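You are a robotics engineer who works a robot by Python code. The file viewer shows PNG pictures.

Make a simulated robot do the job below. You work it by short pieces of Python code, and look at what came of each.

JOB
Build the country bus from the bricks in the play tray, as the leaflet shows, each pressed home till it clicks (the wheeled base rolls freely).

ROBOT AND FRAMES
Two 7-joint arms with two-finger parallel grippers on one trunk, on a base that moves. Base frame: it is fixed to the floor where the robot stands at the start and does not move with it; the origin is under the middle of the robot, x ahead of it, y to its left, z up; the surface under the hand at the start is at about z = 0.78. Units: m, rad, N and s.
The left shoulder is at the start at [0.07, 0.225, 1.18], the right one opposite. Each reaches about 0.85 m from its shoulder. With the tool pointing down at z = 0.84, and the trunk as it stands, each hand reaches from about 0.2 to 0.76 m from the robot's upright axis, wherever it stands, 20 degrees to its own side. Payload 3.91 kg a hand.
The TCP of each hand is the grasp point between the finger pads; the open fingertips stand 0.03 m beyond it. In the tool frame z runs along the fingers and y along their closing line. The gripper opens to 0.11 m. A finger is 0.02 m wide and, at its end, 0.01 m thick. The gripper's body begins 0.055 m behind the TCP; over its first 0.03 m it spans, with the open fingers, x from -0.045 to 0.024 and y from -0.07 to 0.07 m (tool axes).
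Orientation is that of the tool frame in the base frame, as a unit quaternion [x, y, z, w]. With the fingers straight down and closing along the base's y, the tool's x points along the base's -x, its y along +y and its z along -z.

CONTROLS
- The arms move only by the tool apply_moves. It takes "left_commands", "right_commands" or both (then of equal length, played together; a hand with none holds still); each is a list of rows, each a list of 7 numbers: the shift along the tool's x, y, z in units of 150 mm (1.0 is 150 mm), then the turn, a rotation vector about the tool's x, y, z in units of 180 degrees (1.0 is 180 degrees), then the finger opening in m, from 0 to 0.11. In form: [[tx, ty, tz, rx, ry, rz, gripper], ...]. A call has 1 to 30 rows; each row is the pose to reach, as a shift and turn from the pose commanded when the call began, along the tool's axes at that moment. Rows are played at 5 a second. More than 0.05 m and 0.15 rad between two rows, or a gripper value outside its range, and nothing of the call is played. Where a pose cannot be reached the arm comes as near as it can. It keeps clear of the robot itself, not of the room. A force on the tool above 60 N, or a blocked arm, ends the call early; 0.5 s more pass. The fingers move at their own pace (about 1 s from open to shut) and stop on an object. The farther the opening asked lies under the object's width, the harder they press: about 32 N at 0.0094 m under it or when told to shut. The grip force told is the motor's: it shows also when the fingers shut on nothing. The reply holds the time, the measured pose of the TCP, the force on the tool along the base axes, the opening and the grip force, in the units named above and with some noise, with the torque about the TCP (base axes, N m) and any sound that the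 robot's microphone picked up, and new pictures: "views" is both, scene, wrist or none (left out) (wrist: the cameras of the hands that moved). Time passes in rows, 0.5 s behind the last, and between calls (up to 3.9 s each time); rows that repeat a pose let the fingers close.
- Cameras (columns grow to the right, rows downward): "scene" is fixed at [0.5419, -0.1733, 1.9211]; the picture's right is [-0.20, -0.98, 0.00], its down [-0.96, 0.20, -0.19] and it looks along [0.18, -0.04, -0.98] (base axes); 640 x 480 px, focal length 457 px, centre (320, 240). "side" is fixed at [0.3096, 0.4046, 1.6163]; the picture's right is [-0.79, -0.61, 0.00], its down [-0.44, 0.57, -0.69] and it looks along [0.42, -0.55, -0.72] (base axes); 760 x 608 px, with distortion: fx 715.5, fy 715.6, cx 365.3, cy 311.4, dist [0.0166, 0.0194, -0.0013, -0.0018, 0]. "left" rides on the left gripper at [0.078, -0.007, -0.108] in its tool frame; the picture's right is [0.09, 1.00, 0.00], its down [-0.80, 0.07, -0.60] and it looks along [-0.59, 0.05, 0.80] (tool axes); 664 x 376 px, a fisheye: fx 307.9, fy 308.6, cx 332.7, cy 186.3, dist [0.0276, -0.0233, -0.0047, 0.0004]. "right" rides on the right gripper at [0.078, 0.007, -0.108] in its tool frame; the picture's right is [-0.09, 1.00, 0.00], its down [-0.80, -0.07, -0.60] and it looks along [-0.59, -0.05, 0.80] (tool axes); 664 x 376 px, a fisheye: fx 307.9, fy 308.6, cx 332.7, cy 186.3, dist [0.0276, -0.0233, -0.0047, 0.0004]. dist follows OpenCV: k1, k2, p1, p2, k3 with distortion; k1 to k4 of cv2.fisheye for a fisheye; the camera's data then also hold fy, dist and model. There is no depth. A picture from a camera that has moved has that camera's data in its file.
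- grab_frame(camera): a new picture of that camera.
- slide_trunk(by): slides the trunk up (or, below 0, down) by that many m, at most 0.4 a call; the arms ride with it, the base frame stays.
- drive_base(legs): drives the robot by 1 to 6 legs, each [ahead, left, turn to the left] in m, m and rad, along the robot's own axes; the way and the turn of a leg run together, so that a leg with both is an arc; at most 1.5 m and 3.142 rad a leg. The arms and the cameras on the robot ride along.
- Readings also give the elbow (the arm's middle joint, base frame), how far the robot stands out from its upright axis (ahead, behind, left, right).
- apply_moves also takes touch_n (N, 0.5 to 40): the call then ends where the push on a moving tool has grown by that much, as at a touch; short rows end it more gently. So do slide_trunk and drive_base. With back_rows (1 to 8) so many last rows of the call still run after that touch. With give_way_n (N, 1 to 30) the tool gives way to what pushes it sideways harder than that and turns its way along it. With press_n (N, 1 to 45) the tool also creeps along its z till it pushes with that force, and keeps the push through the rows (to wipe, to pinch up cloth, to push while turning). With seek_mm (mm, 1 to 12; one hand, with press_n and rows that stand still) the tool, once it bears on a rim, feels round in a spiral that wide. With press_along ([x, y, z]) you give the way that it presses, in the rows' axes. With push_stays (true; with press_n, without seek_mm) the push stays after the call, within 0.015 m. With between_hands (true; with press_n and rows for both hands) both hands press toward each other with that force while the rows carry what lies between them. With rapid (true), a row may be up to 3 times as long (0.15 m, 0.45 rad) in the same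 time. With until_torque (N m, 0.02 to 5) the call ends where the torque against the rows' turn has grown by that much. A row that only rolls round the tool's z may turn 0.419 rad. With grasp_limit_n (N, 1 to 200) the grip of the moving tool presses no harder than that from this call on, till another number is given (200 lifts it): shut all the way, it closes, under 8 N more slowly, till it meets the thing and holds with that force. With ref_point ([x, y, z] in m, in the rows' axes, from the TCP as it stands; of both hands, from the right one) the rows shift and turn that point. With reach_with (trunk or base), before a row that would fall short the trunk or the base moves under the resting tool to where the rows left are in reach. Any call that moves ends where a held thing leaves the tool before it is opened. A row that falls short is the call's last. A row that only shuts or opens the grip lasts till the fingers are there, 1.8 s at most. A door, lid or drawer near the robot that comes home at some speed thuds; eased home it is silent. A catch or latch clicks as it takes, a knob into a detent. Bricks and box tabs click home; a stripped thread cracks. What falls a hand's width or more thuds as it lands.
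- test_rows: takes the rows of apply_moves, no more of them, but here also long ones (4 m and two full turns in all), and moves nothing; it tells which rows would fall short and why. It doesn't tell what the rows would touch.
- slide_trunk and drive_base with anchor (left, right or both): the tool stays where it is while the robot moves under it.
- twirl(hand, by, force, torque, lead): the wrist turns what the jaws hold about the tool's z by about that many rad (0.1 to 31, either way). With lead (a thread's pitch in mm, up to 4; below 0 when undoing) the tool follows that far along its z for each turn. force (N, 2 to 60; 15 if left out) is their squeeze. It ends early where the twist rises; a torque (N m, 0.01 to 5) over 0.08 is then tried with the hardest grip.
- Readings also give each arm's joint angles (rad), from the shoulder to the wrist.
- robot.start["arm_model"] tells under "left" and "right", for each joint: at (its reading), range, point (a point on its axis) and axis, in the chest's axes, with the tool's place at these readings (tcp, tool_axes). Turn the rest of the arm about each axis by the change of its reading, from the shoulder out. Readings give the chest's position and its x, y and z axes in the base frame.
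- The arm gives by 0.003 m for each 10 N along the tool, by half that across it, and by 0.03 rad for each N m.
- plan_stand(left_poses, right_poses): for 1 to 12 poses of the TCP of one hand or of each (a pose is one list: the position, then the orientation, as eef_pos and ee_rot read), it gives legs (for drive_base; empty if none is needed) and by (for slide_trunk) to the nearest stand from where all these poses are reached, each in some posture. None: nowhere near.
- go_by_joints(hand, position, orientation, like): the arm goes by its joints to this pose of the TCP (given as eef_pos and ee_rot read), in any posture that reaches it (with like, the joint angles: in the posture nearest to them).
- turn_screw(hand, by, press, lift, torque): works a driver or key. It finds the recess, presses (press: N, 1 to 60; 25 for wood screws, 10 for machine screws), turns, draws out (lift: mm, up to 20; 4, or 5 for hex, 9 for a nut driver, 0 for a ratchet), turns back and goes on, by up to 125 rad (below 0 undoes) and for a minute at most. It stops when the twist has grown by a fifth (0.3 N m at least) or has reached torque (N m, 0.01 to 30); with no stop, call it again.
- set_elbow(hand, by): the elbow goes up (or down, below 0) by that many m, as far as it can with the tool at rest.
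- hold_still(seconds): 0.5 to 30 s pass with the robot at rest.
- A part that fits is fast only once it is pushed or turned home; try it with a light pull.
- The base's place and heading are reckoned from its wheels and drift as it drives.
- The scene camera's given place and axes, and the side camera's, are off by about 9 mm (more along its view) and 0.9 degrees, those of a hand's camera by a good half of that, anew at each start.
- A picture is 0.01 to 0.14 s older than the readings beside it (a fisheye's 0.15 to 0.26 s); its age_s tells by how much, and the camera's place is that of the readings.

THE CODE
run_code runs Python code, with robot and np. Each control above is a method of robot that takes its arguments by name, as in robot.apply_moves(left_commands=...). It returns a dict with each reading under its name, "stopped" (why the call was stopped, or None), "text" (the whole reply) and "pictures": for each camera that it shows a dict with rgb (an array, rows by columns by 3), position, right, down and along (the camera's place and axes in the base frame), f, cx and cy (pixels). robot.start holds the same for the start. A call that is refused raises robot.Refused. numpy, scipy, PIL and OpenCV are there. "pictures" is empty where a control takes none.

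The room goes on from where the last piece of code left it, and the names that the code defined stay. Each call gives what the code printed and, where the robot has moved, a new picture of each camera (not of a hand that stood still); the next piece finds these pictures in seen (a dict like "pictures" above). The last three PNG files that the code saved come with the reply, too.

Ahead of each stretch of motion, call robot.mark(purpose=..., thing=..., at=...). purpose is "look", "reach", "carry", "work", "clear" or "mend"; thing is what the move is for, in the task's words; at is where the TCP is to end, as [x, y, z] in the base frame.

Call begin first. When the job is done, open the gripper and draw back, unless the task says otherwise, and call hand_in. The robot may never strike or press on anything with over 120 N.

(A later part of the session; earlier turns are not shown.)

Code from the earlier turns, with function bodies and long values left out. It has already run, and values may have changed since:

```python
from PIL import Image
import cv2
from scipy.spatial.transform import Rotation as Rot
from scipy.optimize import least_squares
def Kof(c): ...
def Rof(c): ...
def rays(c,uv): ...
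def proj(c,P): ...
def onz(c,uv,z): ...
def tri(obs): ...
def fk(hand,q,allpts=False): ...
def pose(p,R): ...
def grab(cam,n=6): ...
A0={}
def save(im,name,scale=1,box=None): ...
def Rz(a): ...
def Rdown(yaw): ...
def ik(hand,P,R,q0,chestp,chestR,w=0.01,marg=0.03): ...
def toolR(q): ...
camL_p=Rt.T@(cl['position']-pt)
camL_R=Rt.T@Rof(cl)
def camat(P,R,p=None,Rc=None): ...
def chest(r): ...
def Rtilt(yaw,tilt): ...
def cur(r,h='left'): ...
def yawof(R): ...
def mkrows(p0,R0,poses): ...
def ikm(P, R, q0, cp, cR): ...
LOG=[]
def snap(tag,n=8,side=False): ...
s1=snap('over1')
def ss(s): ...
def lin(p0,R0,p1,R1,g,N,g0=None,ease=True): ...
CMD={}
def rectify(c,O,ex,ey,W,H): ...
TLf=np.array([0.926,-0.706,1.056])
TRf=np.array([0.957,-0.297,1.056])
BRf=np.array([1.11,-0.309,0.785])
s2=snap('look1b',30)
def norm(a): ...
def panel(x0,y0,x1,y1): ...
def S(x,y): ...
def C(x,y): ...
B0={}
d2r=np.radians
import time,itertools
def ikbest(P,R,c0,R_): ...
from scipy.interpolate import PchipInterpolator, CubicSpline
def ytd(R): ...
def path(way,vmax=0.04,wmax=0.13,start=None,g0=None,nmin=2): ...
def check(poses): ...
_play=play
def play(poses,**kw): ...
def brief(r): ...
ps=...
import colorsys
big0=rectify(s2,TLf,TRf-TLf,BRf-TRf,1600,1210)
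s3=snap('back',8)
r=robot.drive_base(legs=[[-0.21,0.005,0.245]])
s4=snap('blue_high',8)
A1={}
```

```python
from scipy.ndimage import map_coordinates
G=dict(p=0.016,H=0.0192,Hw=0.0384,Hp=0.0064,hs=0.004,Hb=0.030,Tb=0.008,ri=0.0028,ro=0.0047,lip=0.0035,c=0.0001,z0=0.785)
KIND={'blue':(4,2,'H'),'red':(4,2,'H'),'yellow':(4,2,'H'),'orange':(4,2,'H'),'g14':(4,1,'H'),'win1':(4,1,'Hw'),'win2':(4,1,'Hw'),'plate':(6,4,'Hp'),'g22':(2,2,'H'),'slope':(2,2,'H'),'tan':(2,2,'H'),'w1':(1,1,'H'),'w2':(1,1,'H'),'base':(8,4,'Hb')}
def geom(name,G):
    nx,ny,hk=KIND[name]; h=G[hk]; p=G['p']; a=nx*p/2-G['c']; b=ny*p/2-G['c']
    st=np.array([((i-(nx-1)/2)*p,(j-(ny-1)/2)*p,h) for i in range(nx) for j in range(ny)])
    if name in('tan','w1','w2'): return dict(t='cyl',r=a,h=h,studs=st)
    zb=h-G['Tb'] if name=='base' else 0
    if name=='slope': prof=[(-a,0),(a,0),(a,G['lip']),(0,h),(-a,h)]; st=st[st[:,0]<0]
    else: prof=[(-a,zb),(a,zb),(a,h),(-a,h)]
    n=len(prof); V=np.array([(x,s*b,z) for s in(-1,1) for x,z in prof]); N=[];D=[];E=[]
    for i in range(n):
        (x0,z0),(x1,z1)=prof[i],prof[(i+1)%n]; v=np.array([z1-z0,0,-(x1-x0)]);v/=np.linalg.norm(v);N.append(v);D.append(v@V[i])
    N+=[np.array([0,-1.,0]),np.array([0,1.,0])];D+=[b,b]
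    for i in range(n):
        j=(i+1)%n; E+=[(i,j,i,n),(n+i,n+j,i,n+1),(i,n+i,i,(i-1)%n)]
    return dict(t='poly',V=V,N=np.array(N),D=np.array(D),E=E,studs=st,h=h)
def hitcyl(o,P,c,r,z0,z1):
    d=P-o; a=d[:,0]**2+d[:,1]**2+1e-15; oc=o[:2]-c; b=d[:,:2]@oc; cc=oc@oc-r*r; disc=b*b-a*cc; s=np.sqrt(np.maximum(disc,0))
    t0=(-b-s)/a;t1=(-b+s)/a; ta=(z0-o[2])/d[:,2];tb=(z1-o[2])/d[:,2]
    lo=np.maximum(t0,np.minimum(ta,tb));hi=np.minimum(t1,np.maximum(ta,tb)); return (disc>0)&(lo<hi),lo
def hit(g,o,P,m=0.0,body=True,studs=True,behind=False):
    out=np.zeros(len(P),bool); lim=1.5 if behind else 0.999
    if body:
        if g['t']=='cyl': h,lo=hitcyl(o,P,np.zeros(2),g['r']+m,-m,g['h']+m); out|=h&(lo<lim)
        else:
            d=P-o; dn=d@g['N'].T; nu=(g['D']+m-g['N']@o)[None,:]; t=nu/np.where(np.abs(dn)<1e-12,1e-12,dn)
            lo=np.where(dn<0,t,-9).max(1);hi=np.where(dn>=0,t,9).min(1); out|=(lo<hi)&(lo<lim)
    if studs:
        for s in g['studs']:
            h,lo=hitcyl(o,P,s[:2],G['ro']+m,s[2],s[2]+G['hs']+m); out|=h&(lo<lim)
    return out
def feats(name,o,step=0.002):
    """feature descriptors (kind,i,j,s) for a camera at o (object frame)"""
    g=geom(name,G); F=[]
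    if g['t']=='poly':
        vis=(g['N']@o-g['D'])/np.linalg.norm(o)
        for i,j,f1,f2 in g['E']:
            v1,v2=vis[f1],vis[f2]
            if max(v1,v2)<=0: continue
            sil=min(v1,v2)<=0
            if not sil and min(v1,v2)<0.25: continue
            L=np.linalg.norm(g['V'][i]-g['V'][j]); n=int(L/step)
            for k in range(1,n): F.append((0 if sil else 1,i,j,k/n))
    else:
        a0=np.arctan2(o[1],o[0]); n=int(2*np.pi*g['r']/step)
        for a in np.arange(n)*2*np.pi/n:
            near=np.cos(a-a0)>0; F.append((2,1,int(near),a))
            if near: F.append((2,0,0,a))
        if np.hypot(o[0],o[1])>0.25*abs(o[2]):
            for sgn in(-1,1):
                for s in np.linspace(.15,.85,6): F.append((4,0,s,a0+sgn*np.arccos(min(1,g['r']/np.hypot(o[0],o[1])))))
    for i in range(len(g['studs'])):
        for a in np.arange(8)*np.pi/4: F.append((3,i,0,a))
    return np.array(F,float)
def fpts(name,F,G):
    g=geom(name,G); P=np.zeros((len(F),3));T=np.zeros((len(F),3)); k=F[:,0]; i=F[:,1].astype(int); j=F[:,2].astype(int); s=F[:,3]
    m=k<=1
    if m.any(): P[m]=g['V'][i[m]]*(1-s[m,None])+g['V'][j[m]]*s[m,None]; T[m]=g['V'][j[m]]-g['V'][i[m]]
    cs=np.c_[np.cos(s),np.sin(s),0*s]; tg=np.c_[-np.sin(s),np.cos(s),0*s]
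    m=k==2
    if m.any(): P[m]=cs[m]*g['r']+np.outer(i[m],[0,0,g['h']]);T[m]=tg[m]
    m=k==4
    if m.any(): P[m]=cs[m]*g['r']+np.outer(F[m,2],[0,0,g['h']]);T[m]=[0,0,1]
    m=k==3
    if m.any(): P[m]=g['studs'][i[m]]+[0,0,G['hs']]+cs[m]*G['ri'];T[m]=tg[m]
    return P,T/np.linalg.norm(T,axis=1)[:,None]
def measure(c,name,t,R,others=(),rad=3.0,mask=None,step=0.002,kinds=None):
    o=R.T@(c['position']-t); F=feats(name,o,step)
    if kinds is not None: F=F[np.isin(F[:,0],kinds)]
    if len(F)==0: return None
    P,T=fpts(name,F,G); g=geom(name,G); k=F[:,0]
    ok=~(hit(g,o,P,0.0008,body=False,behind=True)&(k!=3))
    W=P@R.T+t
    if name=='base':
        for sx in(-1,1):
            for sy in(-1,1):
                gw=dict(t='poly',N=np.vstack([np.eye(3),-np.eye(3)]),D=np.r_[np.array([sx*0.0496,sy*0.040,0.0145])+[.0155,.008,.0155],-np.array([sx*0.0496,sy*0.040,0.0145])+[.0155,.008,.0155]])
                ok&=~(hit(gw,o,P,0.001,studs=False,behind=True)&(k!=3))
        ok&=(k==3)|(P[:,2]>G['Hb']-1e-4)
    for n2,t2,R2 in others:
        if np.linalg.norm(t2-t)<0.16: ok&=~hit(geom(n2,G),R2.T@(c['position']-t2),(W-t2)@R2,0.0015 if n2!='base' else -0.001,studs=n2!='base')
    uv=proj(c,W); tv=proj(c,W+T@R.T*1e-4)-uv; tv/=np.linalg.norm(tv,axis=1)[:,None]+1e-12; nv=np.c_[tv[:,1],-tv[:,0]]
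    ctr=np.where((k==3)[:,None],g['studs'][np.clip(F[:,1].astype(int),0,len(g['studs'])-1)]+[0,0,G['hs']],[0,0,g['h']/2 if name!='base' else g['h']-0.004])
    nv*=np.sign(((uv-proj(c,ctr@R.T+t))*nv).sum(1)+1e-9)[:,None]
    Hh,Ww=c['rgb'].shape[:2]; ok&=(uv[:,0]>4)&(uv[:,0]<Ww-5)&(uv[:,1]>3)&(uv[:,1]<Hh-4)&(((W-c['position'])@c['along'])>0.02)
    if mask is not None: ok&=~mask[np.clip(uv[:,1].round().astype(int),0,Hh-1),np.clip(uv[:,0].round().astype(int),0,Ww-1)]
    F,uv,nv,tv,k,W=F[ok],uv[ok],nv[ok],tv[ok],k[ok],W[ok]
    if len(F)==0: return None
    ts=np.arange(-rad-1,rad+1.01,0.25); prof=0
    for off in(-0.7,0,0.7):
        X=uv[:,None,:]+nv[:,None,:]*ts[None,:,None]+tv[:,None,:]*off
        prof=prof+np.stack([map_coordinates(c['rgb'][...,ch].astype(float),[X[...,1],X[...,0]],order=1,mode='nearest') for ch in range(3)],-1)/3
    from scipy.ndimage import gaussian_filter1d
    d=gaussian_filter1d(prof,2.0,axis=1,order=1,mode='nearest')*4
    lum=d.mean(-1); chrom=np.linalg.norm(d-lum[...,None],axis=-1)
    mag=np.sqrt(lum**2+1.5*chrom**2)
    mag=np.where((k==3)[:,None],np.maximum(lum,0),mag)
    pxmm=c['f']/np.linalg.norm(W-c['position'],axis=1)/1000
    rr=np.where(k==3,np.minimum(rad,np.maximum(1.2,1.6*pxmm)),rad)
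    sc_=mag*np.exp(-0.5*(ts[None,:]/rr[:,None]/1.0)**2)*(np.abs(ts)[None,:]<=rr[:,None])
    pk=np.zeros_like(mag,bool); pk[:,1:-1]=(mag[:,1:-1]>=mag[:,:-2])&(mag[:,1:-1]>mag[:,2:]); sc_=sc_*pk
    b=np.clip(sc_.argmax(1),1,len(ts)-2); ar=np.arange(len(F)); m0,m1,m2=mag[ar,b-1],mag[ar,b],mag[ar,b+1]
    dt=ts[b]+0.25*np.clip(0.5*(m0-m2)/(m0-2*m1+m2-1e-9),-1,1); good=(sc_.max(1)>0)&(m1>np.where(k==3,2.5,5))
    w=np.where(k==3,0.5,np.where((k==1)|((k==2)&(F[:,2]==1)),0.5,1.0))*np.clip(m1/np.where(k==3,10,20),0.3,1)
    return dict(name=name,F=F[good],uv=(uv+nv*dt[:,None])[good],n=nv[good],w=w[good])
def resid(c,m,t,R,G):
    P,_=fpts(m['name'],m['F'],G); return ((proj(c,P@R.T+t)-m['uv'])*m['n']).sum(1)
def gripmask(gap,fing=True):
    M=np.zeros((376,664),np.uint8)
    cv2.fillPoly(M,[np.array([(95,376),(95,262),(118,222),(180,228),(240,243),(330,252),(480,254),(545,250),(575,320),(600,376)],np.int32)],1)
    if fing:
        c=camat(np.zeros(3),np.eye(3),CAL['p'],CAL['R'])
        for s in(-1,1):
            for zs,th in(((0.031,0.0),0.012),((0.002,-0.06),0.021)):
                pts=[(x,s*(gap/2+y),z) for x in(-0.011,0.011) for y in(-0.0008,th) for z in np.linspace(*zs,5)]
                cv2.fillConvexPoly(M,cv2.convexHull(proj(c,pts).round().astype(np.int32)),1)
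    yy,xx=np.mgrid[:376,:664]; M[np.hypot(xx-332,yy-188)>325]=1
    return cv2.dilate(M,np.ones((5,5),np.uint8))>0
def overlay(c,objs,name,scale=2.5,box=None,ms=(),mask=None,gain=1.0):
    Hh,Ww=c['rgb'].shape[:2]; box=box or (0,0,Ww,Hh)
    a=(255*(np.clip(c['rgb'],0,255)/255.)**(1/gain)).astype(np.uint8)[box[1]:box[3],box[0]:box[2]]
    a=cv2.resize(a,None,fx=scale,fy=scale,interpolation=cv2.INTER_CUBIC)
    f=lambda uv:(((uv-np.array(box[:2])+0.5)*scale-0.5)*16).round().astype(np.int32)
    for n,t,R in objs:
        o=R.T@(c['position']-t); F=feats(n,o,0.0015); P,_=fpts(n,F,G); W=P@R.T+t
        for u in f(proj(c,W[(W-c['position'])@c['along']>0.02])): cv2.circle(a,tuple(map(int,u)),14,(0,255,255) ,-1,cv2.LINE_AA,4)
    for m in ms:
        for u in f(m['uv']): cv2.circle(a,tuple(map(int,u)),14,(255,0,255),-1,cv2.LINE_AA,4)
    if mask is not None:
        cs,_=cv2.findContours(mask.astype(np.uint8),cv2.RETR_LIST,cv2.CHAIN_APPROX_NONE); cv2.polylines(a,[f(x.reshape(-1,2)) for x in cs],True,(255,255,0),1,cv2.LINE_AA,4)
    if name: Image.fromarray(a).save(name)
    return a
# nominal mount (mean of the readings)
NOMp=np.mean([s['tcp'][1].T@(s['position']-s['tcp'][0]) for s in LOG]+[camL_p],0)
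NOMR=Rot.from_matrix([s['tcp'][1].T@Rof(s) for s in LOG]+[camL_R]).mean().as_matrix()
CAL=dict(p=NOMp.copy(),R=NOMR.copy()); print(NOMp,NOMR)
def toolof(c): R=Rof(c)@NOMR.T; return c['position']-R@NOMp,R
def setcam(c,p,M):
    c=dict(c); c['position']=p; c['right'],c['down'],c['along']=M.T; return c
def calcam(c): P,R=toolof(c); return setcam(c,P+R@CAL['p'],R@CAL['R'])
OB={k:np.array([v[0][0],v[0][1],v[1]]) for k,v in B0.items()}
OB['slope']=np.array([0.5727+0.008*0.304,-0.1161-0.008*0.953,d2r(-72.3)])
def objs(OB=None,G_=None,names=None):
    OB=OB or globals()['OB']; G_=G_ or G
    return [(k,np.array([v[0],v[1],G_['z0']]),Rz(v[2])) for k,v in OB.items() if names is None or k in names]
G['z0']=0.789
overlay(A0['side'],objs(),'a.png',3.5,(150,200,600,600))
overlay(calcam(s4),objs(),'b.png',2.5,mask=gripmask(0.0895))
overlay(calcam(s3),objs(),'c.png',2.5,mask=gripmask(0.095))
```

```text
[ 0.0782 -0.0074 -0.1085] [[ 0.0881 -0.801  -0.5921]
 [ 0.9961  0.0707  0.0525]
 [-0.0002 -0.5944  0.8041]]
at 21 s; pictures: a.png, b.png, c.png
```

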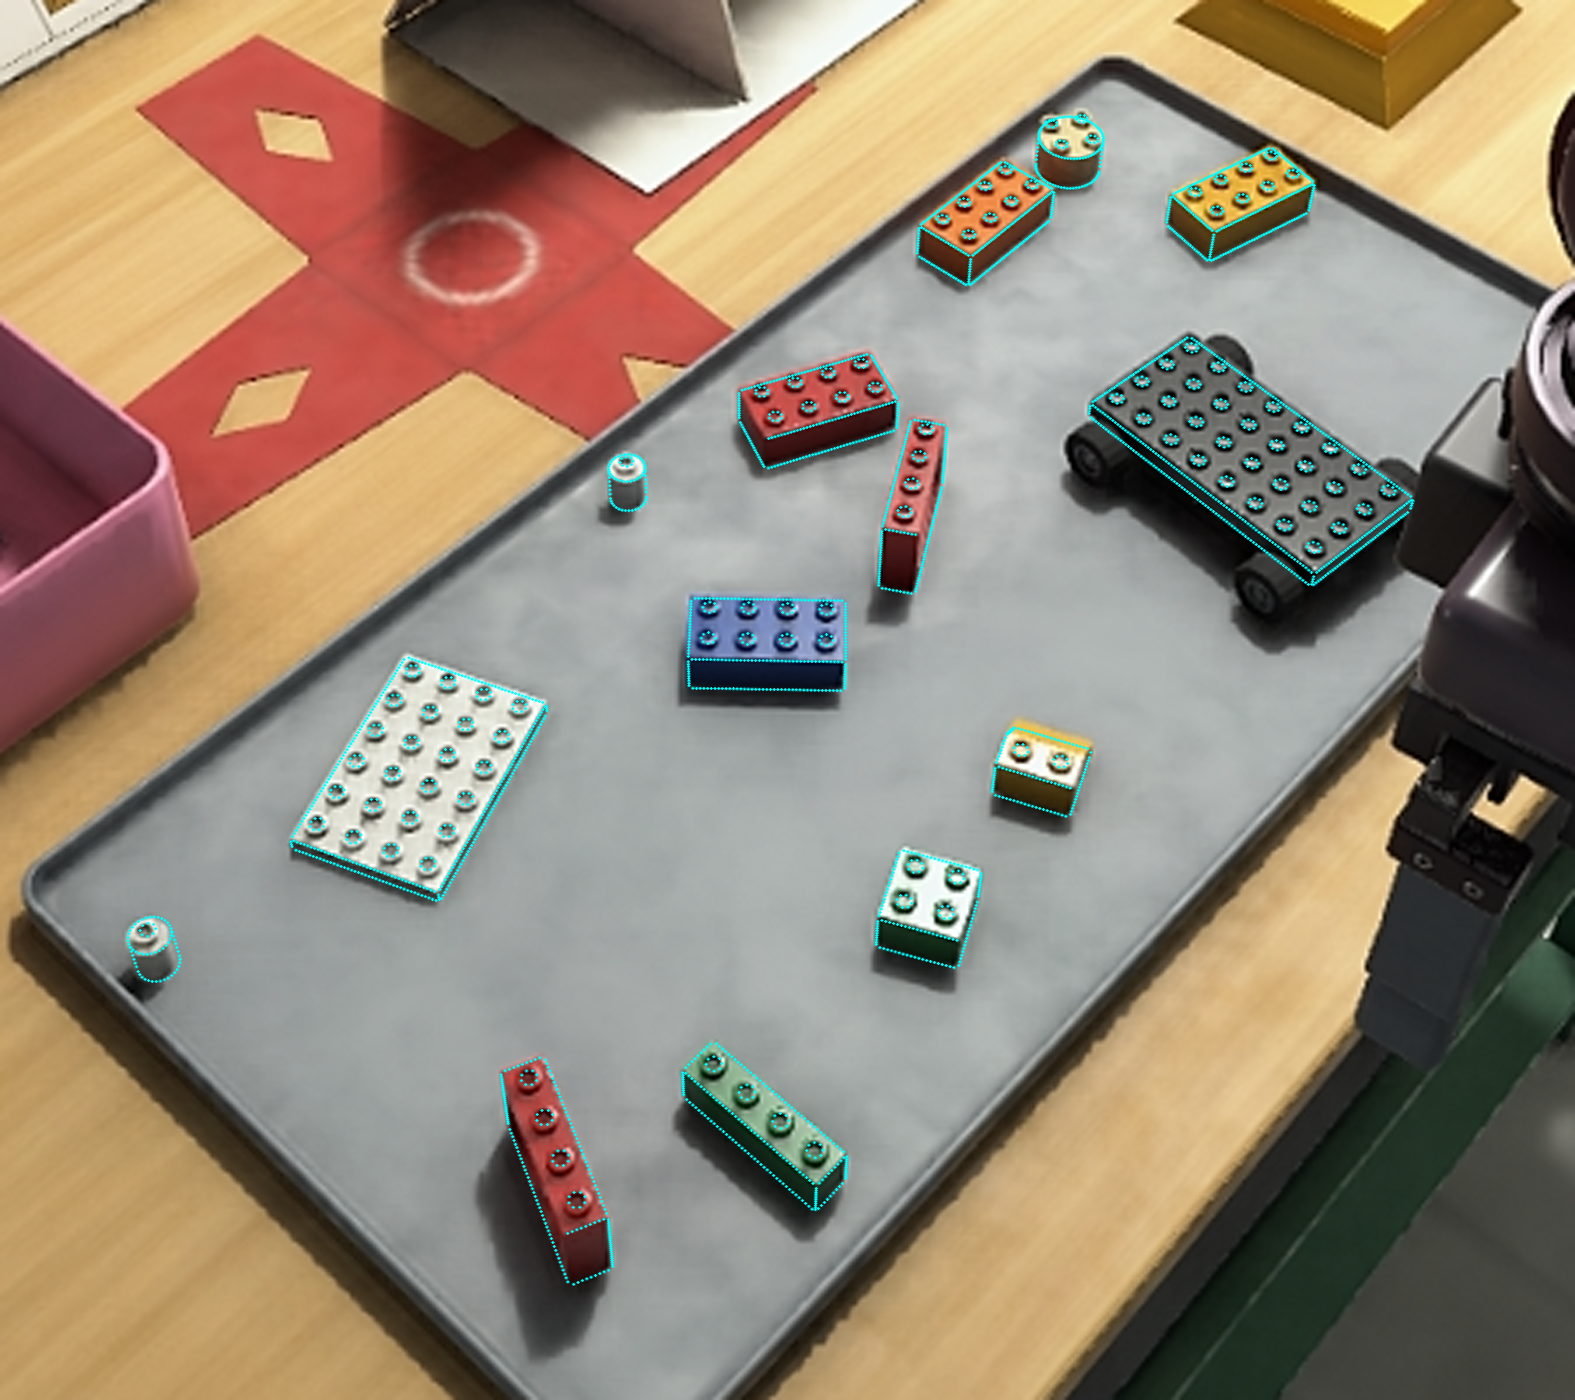

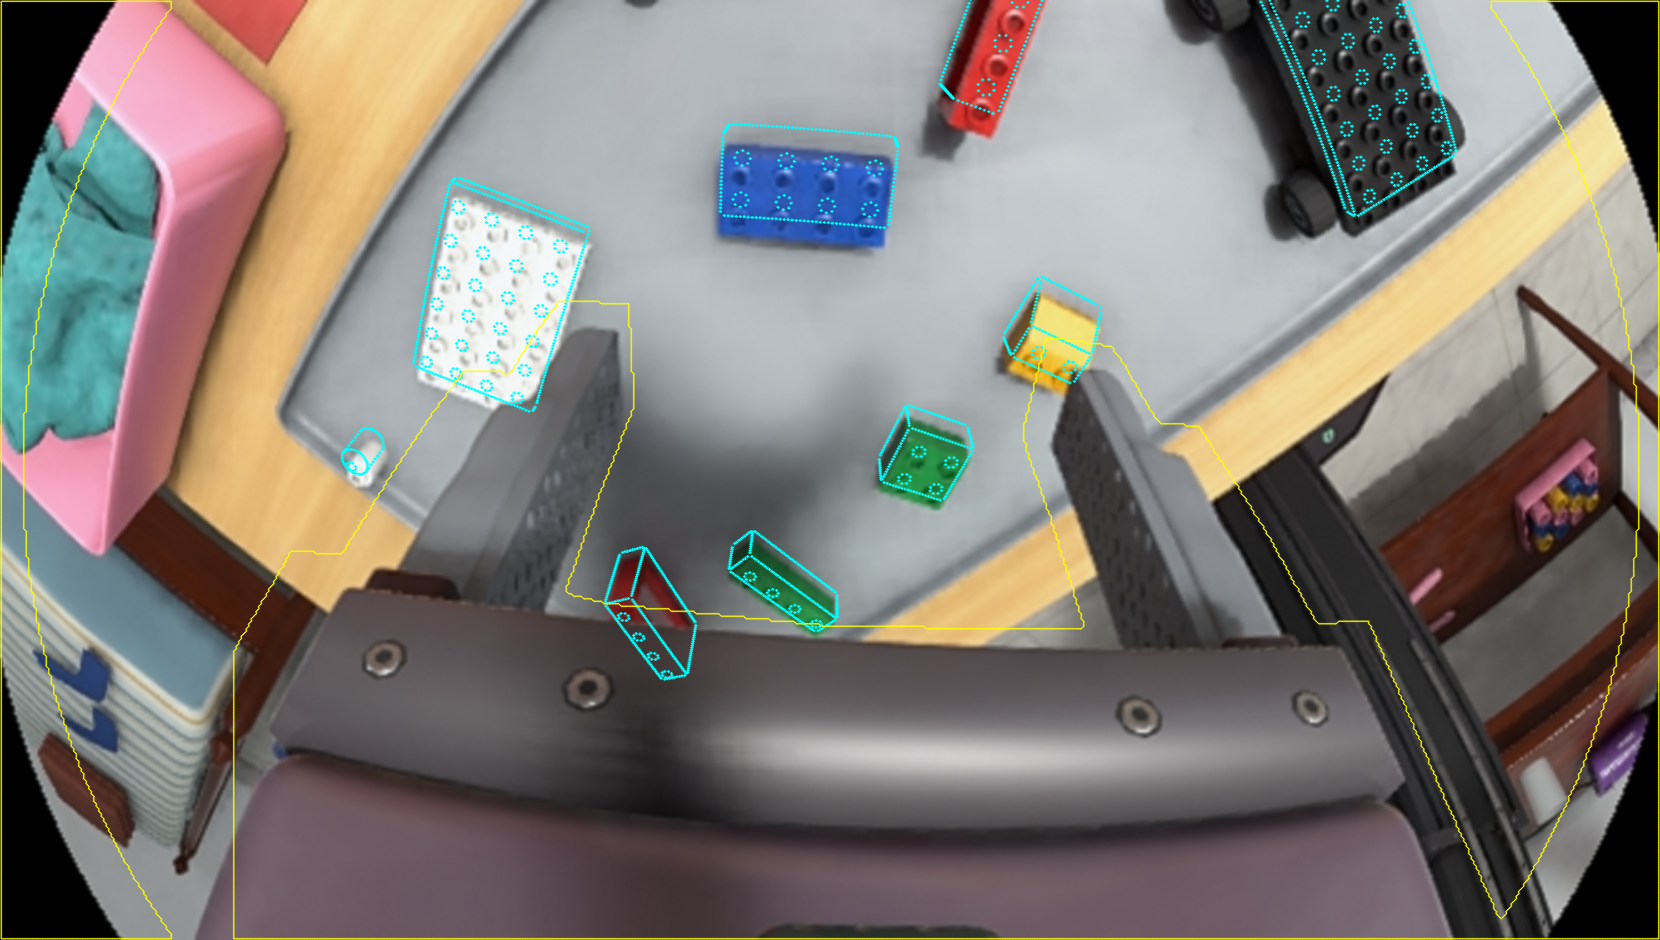

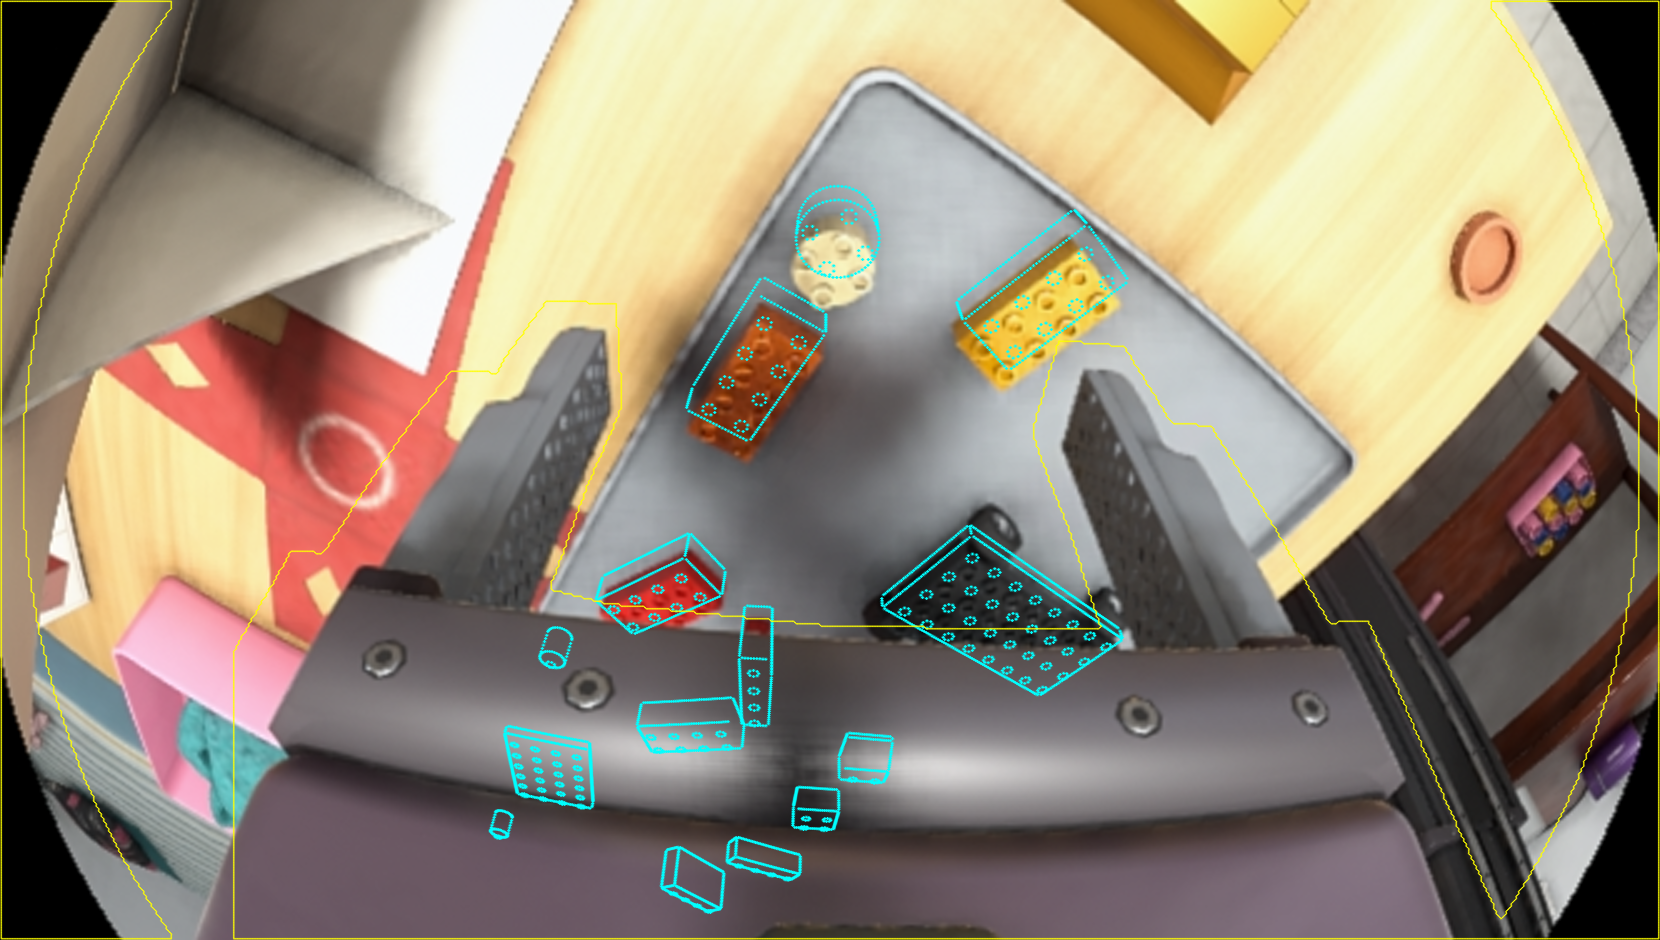

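```python
def perturb(c,x): return setcam(c,c['position']+x[:3],Rot.from_rotvec(x[3:6]).as_matrix()@Rof(c))
def allmeas(c,ob,rad,mask=None,kinds=None,names=None,step=0.002):
    ms=[]
    for n,t,R in ob:
        if names is not None and n not in names: continue
        m=measure(c,n,t,R,[o for o in ob if o[0]!=n],rad,mask,step,kinds)
        if m is not None and len(m['w'])>=8: ms.append(m)
    return ms
def viewfit(c,ob,mask=None,rads=(12,8,5,3,2)):
    D={n:(t,R) for n,t,R in ob}
    for rad in rads:
        ms=allmeas(c,ob,rad,mask,kinds=(0,2,4) if rad>3 else None)
        f=lambda x:np.concatenate([resid(perturb(c,x),m,*D[m['name']],G)*m['w'] for m in ms]+[x[:3]/0.01,x[3:]/0.02])
        s=least_squares(f,np.zeros(6),loss='soft_l1',f_scale=max(0.4,rad/4),x_scale=0.001); c=perturb(c,s.x)
    return c,np.median(np.abs(s.fun))
s0=dict(A0['left']); s0['gap']=0.1102; s0['tag']='start'
VIEWS=[dict(c=A0['side'],k='side'),dict(c=A0['scene'],k='scene'),dict(c=s0,k='w',st=0),dict(c=s1,k='w',st=1),dict(c=s3,k='w',st=1),dict(c=s4,k='w',st=2)]
s3['gap']=0.0895
VIEWS[0]['c']=dict(A0['side']); VIEWS[0]['c']['rgb']=A1['side']['rgb']*0+A0['side']['rgb']
for v in VIEWS:
    if v['k']=='w': v['mask']=gripmask(v['c']['gap']); c=calcam(v['c'])
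    else:
        c=v['c']; v['mask']=np.zeros(c['rgb'].shape[:2],bool)
        if v['k']=='side': v['mask'][290:,548:]=True
    v['fit'],e=viewfit(c,objs(),v['mask'],(12,8,5,3,2) if v['k']!='side' else (2,))
    print(v['k'],v['c'].get('tag'),(v['fit']['position']-c['position'])*1000,np.degrees(Rot.from_matrix(Rof(v['fit'])@Rof(c).T).as_rotvec()),e)
a=[overlay(v['fit'],objs(),None,2,(0,0,664,270)) for v in VIEWS[2:]]
Image.fromarray(np.vstack(a[:2])).save('a.png');Image.fromarray(np.vstack(a[2:])).save('b.png')
overlay(VIEWS[1]['fit'],objs(),'c.png',5,(155,190,460,370))
```

```text
side None [-0.7717 -0.4453 -2.6846] [-0.0188 -0.0618 -0.0074] 0.16719356219094195
scene None [ 27.9926 -19.0938  34.5564] [ 0.8964  1.9975 -0.025 ] 0.24594069286638956
w start [-1.2597 -1.1015  3.6457] [-0.9391  0.3396 -0.375 ] 0.2414591193406917
w over1 [  8.1427 -12.6913   1.0548] [ 0.642   0.4615 -0.2308] 0.18327525984526571
w back [  3.423  -13.1102  -0.6771] [ 0.353  -0.0397 -0.2871] 0.23377363921062452
w blue_high [  5.0487 -11.452   -2.2   ] [ 0.9341  0.1509 -0.0459] 0.2305103833519278
at 21 s; pictures: a.png, b.png, c.png
```

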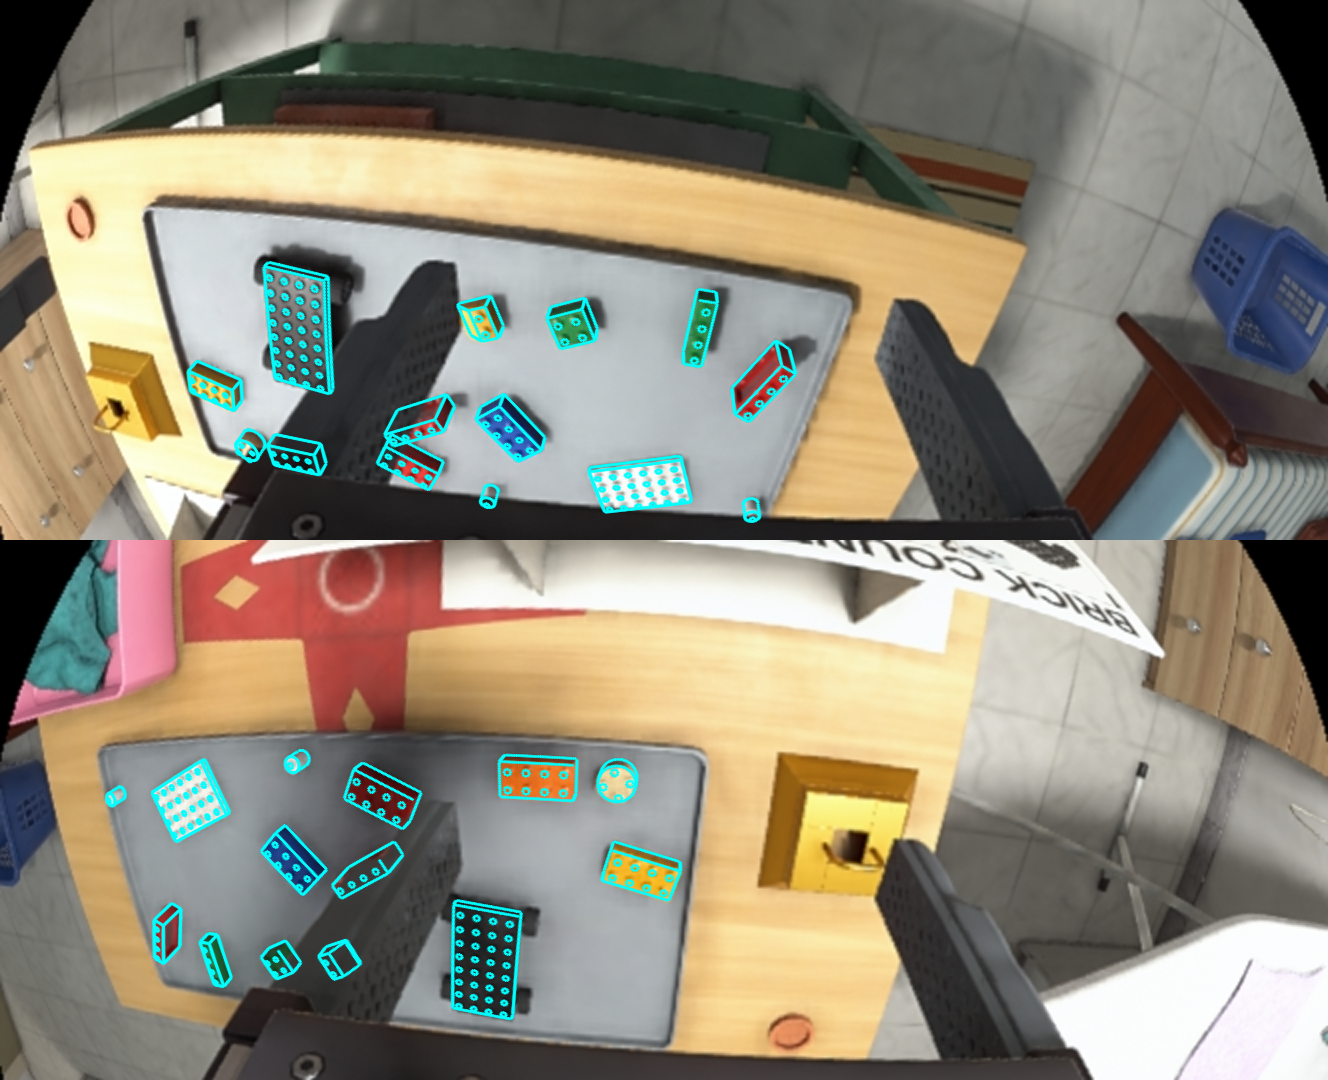

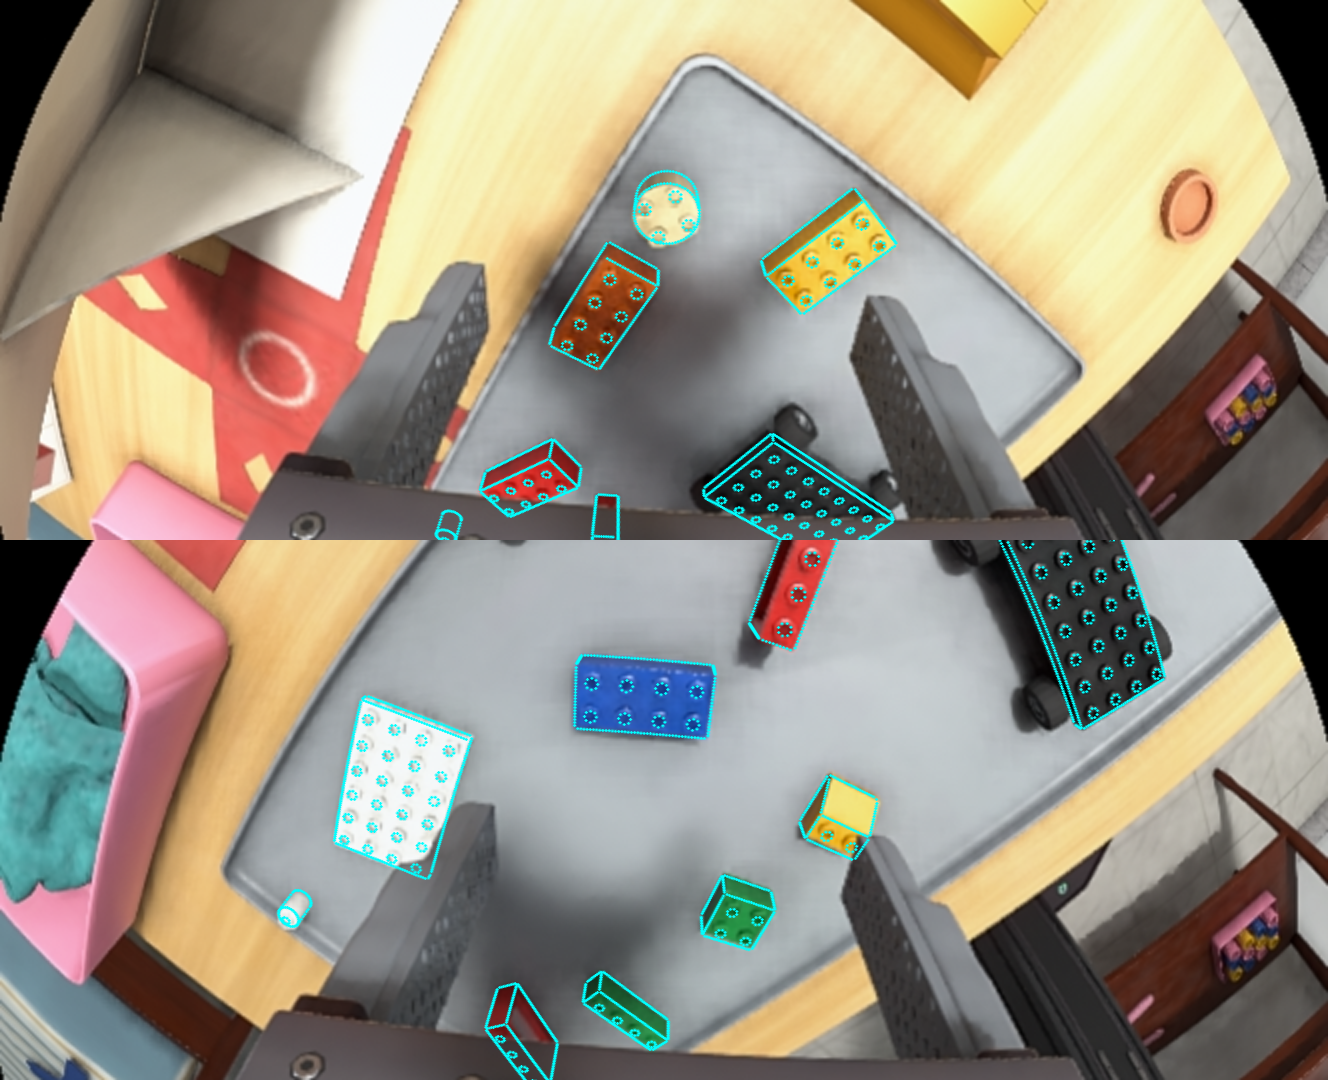

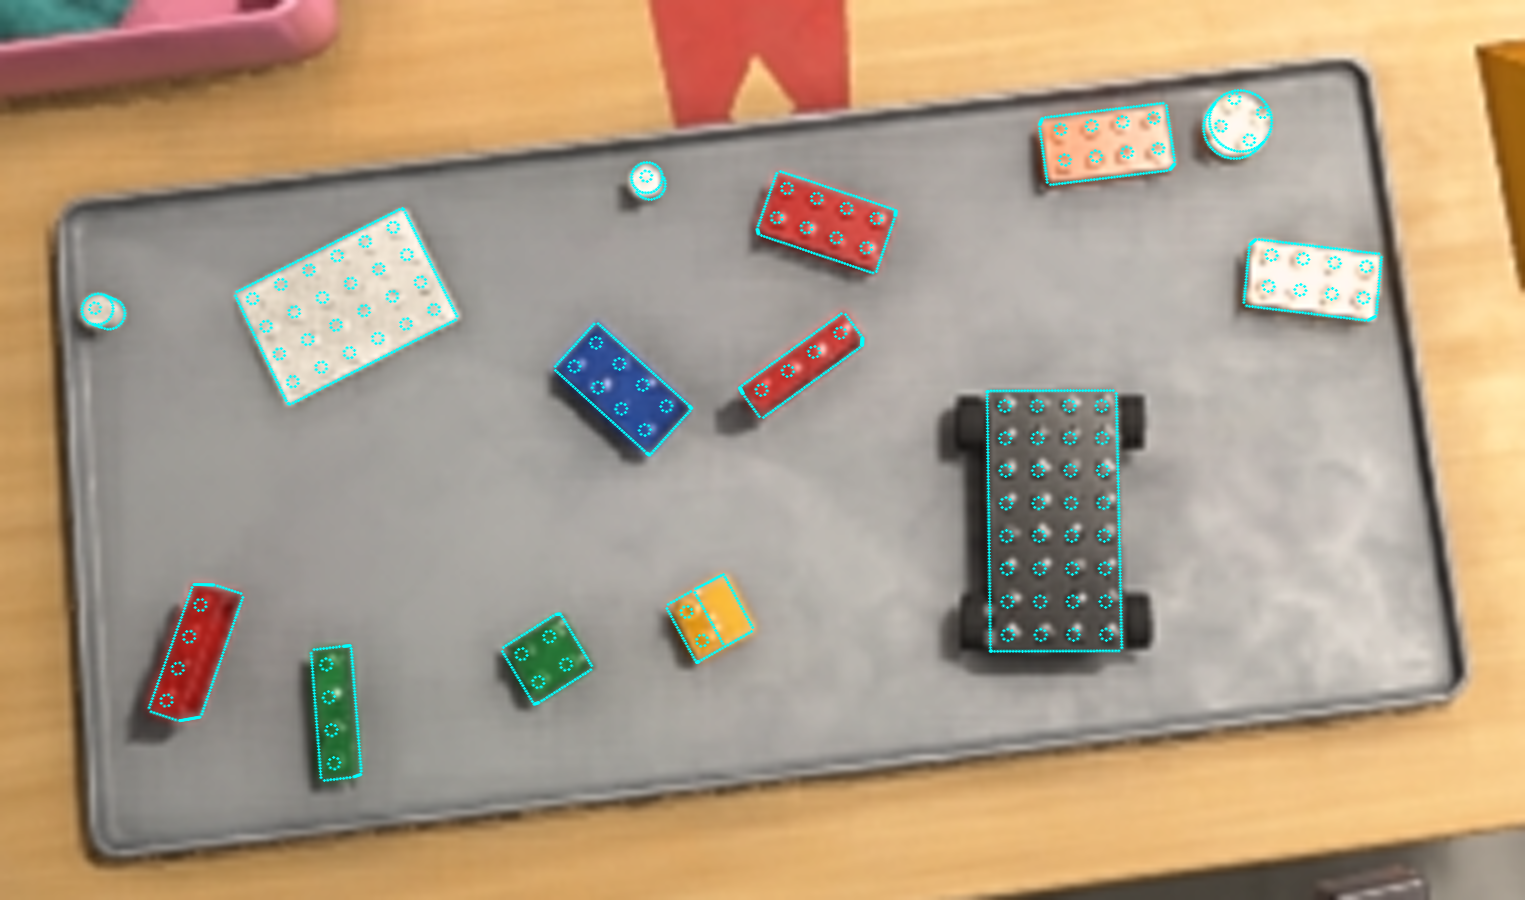

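```python
GK=['p','H','Hw','Hp','hs','Hb','z0','ri','c','lip']
GP=dict(p=(0.016,0.0003),H=(0.0192,0.0005),Hw=(0.0384,0.002),Hp=(0.0064,0.001),hs=(0.004,0.001),Hb=(0.03,0.005),z0=(0.785,0.01),ri=(0.0028,0.001),c=(0.0001,0.0003),lip=(0.0035,0.002))
ODO={0:np.zeros(3),1:np.zeros(3)}
FING=[(0.0895,(0.01,-1),(615.5,331)),(0.0895,(-0.01,-1),(623,402)),(0.0895,(0.01,1),(1073,371)),(0.0895,(-0.01,1),(1052,441)),
      (0.1102,(0.01,-1),(569,329)),(0.1102,(0.01,1),(1120,375)),(0.1102,(-0.01,1),(1094,446))]
def BA(VIEWS,iters=3,rad=2.0,fingw=0.5,verbose=True):
    global CAL
    names=list(OB); nv=len(VIEWS); io={n:6*nv+3*i for i,n in enumerate(names)}; ig=6*nv+3*len(names); ic=ig+len(GK); iod=ic+6; NP=iod+6
    for it in range(iters):
        Hm=np.zeros((NP,NP));b=np.zeros(NP);stats=[]
        for vi,v in enumerate(VIEWS):
            c=v['fit']; ob=objs(names=v.get('names')); rr=[]
            for m in allmeas(c,ob,rad,v['mask']):
                n=m['name']
                def f(x):
                    G2=dict(G)
                    for k,dx in zip(GK,x[9:]): G2[k]+=dx
                    o=OB[n]+x[6:9]; return resid(perturb(c,x[:6]),m,np.array([o[0],o[1],G2['z0']]),Rz(o[2]),G2)
                x0=np.zeros(9+len(GK)); r0=f(x0); J=np.stack([(f(x0+1e-6*e)-r0)/1e-6 for e in np.eye(len(x0))],1)
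                w=m['w']**2/(1+(r0/0.5)**2)/0.6**2*(0.3 if v['k']=='scene' else 1)
                idx=np.r_[6*vi:6*vi+6,io[n]:io[n]+3,ig:ig+len(GK)]
                Hm[np.ix_(idx,idx)]+=J.T@(J*w[:,None]); b[idx]+=J.T@(w*r0); rr.append(r0)
            stats.append(np.median(np.abs(np.concatenate(rr))))
        def pri(x,show=False):
            out=[]; cp_=CAL['p']+x[ic:ic+3]; cR_=Rot.from_rotvec(x[ic+3:ic+6]).as_matrix()@CAL['R']
            for vi,v in enumerate(VIEWS):
                c=perturb(v['fit'],x[6*vi:6*vi+6])
                if v['k']=='w':
                    P,R=toolof(v['c']); P,R=P+R@cp_,R@cR_; sp,sr=0.0005,0.002
                    if v['st']<2:
                        o=ODO[v['st']]+x[iod+3*v['st']:iod+3*v['st']+3]; P=Rz(o[2])@P+[o[0],o[1],0]; R=Rz(o[2])@R
                else: P,R,sp,sr=v['c']['position'],Rof(v['c']),0.015,0.02
                e=np.r_[c['position']-P,Rot.from_matrix(Rof(c)@R.T).as_rotvec()]
                if show: print('  ',v['c'].get('tag',v['k']),(e[:3]*1000).round(2),np.degrees(e[3:]).round(2))
                out+=[e[:3]/sp,e[3:]/sr]
            out+=[(cp_-NOMp)/0.004,Rot.from_matrix(cR_@NOMR.T).as_rotvec()/0.008]
            out+=[[(G[k]+x[ig+i]-GP[k][0])/GP[k][1] for i,k in enumerate(GK)],(np.r_[ODO[0],ODO[1]]+x[iod:])/np.array([.02,.02,.02,.01,.01,.01])]
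            out+=[x[6*nv:ig]/0.05]
            cc=camat(np.zeros(3),np.eye(3),cp_,cR_)
            e=np.array([proj(cc,[xx,s*g/2,0.03])[0]-((np.array(uv)+.5)/2.5-.5) for g,(xx,s),uv in FING])
            if show: print('  fingers',e.round(1).ravel())
            out+=[e.ravel()*fingw]
            return np.concatenate(out)
        x0=np.zeros(NP); r0=pri(x0); J=np.stack([(pri(x0+1e-6*e)-r0)/1e-6 for e in np.eye(NP)],1)
        Hm+=J.T@J; b+=J.T@r0; x=-np.linalg.solve(Hm,b)
        if it==iters-1 and verbose: pri(x,True)
        for vi,v in enumerate(VIEWS): v['fit']=perturb(v['fit'],x[6*vi:6*vi+6])
        for n in names: OB[n]=OB[n]+x[io[n]:io[n]+3]
        for i,k in enumerate(GK): G[k]+=x[ig+i]
        CAL=dict(p=CAL['p']+x[ic:ic+3],R=Rot.from_rotvec(x[ic+3:ic+6]).as_matrix()@CAL['R'])
        ODO[0]=ODO[0]+x[iod:iod+3];ODO[1]=ODO[1]+x[iod+3:]
    sdv=np.sqrt(np.diag(np.linalg.inv(Hm)))
    if verbose:
        print('med',np.round(stats,2)); print({k:(round(G[k]*1000,2),round(sdv[ig+i]*1000,2)) for i,k in enumerate(GK)})
        print('cal',(CAL['p']-NOMp)*1000,np.degrees(Rot.from_matrix(CAL['R']@NOMR.T).as_rotvec()),'sd',sdv[ic:ic+3]*1000,np.degrees(sdv[ic+3:ic+6]),ODO)
t0=time.time(); BA(VIEWS,5,fingw=0.01); print(time.time()-t0)
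BA(VIEWS,3,fingw=0.7)
for k,v in OB.items(): print(k,v[:2],round(np.degrees(v[2]),1))
```

```text
side [ 7.76 -1.11 -3.93] [ 0.21  0.55 -0.11]
   scene [  6.27 -16.08  16.33] [ 1.2   1.08 -0.15]
   start [-0.    0.    0.64] [-0.18  0.15 -0.  ]
   over1 [ 0.06  0.05 -0.42] [ 0.11  0.01 -0.02]
   back [-0.06 -0.03 -0.15] [-0.14  0.01 -0.01]
   blue_high [-0.01  0.   -0.11] [0.1  0.32 0.03]
  fingers [-0.1 -4.1 -0.8  1.1 -7.2 -6.1 -7.4 -2.1 -1.  -4.2 -7.5 -5.6 -6.7 -2.5]
med [0.16 0.25 0.24 0.23 0.21 0.17]
{'p': (np.float64(15.93), np.float64(0.06)), 'H': (np.float64(18.5), np.float64(0.13)), 'Hw': (np.float64(37.18), np.float64(0.28)), 'Hp': (np.float64(5.25), np.float64(0.2)), 'hs': (np.float64(5.21), np.float64(0.12)), 'Hb': (np.float64(31.35), np.float64(0.23)), 'z0': (np.float64(791.04), np.float64(3.75)), 'ri': (np.float64(2.47), np.float64(0.05)), 'c': (np.float64(0.4), np.float64(0.04)), 'lip': (np.float64(6.48), np.float64(0.4))}
cal [0.7145 1.3447 2.1117] [ 0.3749 -0.1964  0.1555] sd [1.1786 1.1723 3.4758] [0.0708 0.0757 0.3254] {0: array([-0.0038,  0.0002, -0.0025]), 1: array([-0.0029,  0.007 , -0.0051])}
6.986029386520386
   side [ 8.93 -1.07 -9.98] [ 0.21  0.56 -0.  ]
   scene [  7.32 -14.3    9.29] [ 1.2   1.06 -0.04]
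   start [-0.    0.    0.56] [-0.17  0.16 -0.  ]
   over1 [ 0.36 -0.05 -0.44] [ 0.12 -0.06 -0.01]
   back [-0.36  0.07 -0.13] [-0.12  0.07  0.01]
   blue_high [-0.01 -0.01  0.  ] [0.1  0.33 0.03]
  fingers [ 1.2 -1.5  0.5  4.7 -0.5 -2.6 -1.5  2.1 -0.4 -1.7 -0.5 -2.  -0.5  1.6]
med [0.16 0.24 0.23 0.23 0.21 0.17]
{'p': (np.float64(15.89), np.float64(0.05)), 'H': (np.float64(18.46), np.float64(0.13)), 'Hw': (np.float64(37.08), np.float64(0.28)), 'Hp': (np.float64(5.22), np.float64(0.2)), 'hs': (np.float64(5.22), np.float64(0.12)), 'Hb': (np.float64(31.27), np.float64(0.23)), 'z0': (np.float64(786.72), np.float64(1.38)), 'ri': (np.float64(2.46), np.float64(0.05)), 'c': (np.float64(0.39), np.float64(0.04)), 'lip': (np.float64(6.46), np.float64(0.4))}
cal [-0.4506 -0.8051  7.2207] [ 0.3853 -0.1863  0.0449] sd [0.4831 0.4813 0.726 ] [0.0695 0.0753 0.2294] {0: array([-0.0031,  0.0031, -0.0024]), 1: array([-0.0021,  0.0083, -0.0053])}
blue [ 0.6931 -0.0934] -143.9
red [ 0.7545 -0.2097] -120.4
yellow [ 0.6755 -0.4424] -109.3
orange [ 0.7641 -0.3563] -94.4
slope [ 0.5731 -0.1156] -72.5
g14 [0.5654 0.0739] 175.1
win1 [ 0.6846 -0.1833] 114.5
win2 [0.6078 0.1339] 150.8
plate [0.7635 0.0362] 106.0
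g22 [ 0.5702 -0.0331] -160.5
tan [ 0.7602 -0.4227] -127.8
w1 [ 0.7927 -0.1243] -0.0
w2 [0.784  0.1574] -0.0
base [ 0.585  -0.2889] 168.8
at 21 s; pictures: none, as the robot has not moved
```

```python
def grasp_yaw(name,near,along=True):
    y=OB[name][2]+(np.pi/2 if along else 0)   # along: jaws close along the brick's own x
    return near+(y-near+np.pi/2)%np.pi-np.pi/2
o=OB['blue']; yw=grasp_yaw('blue',d2r(-53))
robot.mark(purpose="reach",thing="blue 2x4 brick",at=[float(o[0]),float(o[1]),0.821])
ps=path([((o[0],o[1],0.862),Rdown(yw),0.082)],vmax=0.035)
print(check(ps))
r=play(ps); brief(r)
s5=snap('blue_hover',8); print(toolof(s5)[0],np.degrees(np.r_[ytd(toolof(s5)[1])]),CMD['left'][0])
v=dict(c=s5,k='w',st=2,mask=gripmask(s5['gap'])); c=calcam(s5)
v['fit'],e=viewfit(c,objs(),v['mask'],(6,4,3,2)); print((v['fit']['position']-c['position'])*1000,e)
VIEWS.append(v); BA(VIEWS,3,fingw=0.5)
overlay(v['fit'],objs(),'a.png',2.5)
overlay(v['fit'],objs(names=['blue']),'b.png',7,(240,90,440,240),ms=allmeas(v['fit'],objs(),2,v['mask'],names=['blue']))
```

```text
every row is in reach
t 22.8 p [ 0.6949 -0.0953  0.8614] yaw -54.0 tilt [-0.21 -0.15 -0.  ] F [-0.9, -0.1, -0.4] T [0.01, 0.02, 0.0] gap 0.082 grip 0.1 q [-0.084, 1.852, -0.883, 1.593, -0.595, 0.264, -1.464] stopped None {}
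[ 0.693  -0.096   0.8621] [-53.9775  -0.1491  -0.1068  -0.0001] [ 0.6931 -0.0934  0.862 ]
[ 1.1051  1.9202 -0.0671] 0.3437411597000112
   side [ 10.42  -4.9  -10.22] [0.24 0.63 0.1 ]
   scene [  6.99 -16.51   6.85] [1.23 0.98 0.06]
   start [-0.   -0.    0.57] [-0.27  0.24  0.  ]
   over1 [ 0.28 -0.08 -0.51] [ 0.19 -0.09  0.01]
   back [-0.28  0.09 -0.16] [-0.12  0.03  0.01]
   blue_high [ 0.26 -1.05  0.27] [0.07 0.12 0.26]
   blue_hover [-0.27  1.06 -0.17] [ 0.02  0.48 -0.27]
  fingers [ 1.  -1.2  0.5  4.9 -0.7 -2.9 -1.6  1.7 -0.6 -1.3 -0.7 -2.4 -0.6  1.2]
med [0.16 0.25 0.24 0.23 0.21 0.18 0.55]
{'p': (np.float64(15.83), np.float64(0.04)), 'H': (np.float64(18.46), np.float64(0.12)), 'Hw': (np.float64(36.97), np.float64(0.22)), 'Hp': (np.float64(5.22), np.float64(0.19)), 'hs': (np.float64(5.14), np.float64(0.11)), 'Hb': (np.float64(31.45), np.float64(0.2)), 'z0': (np.float64(787.47), np.float64(1.2)), 'ri': (np.float64(2.45), np.float64(0.04)), 'c': (np.float64(0.36), np.float64(0.04)), 'lip': (np.float64(6.44), np.float64(0.37))}
cal [-0.23   -0.9276  7.3277] [ 0.2198 -0.2706  0.1946] sd [0.5987 0.5704 0.9501] [0.0626 0.0701 0.2575] {0: array([-0.0015, -0.0017,  0.0026]), 1: array([-0.003 ,  0.0044, -0.0008])}
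at 23 s; pictures: scene, left, side, a.png, b.png
```

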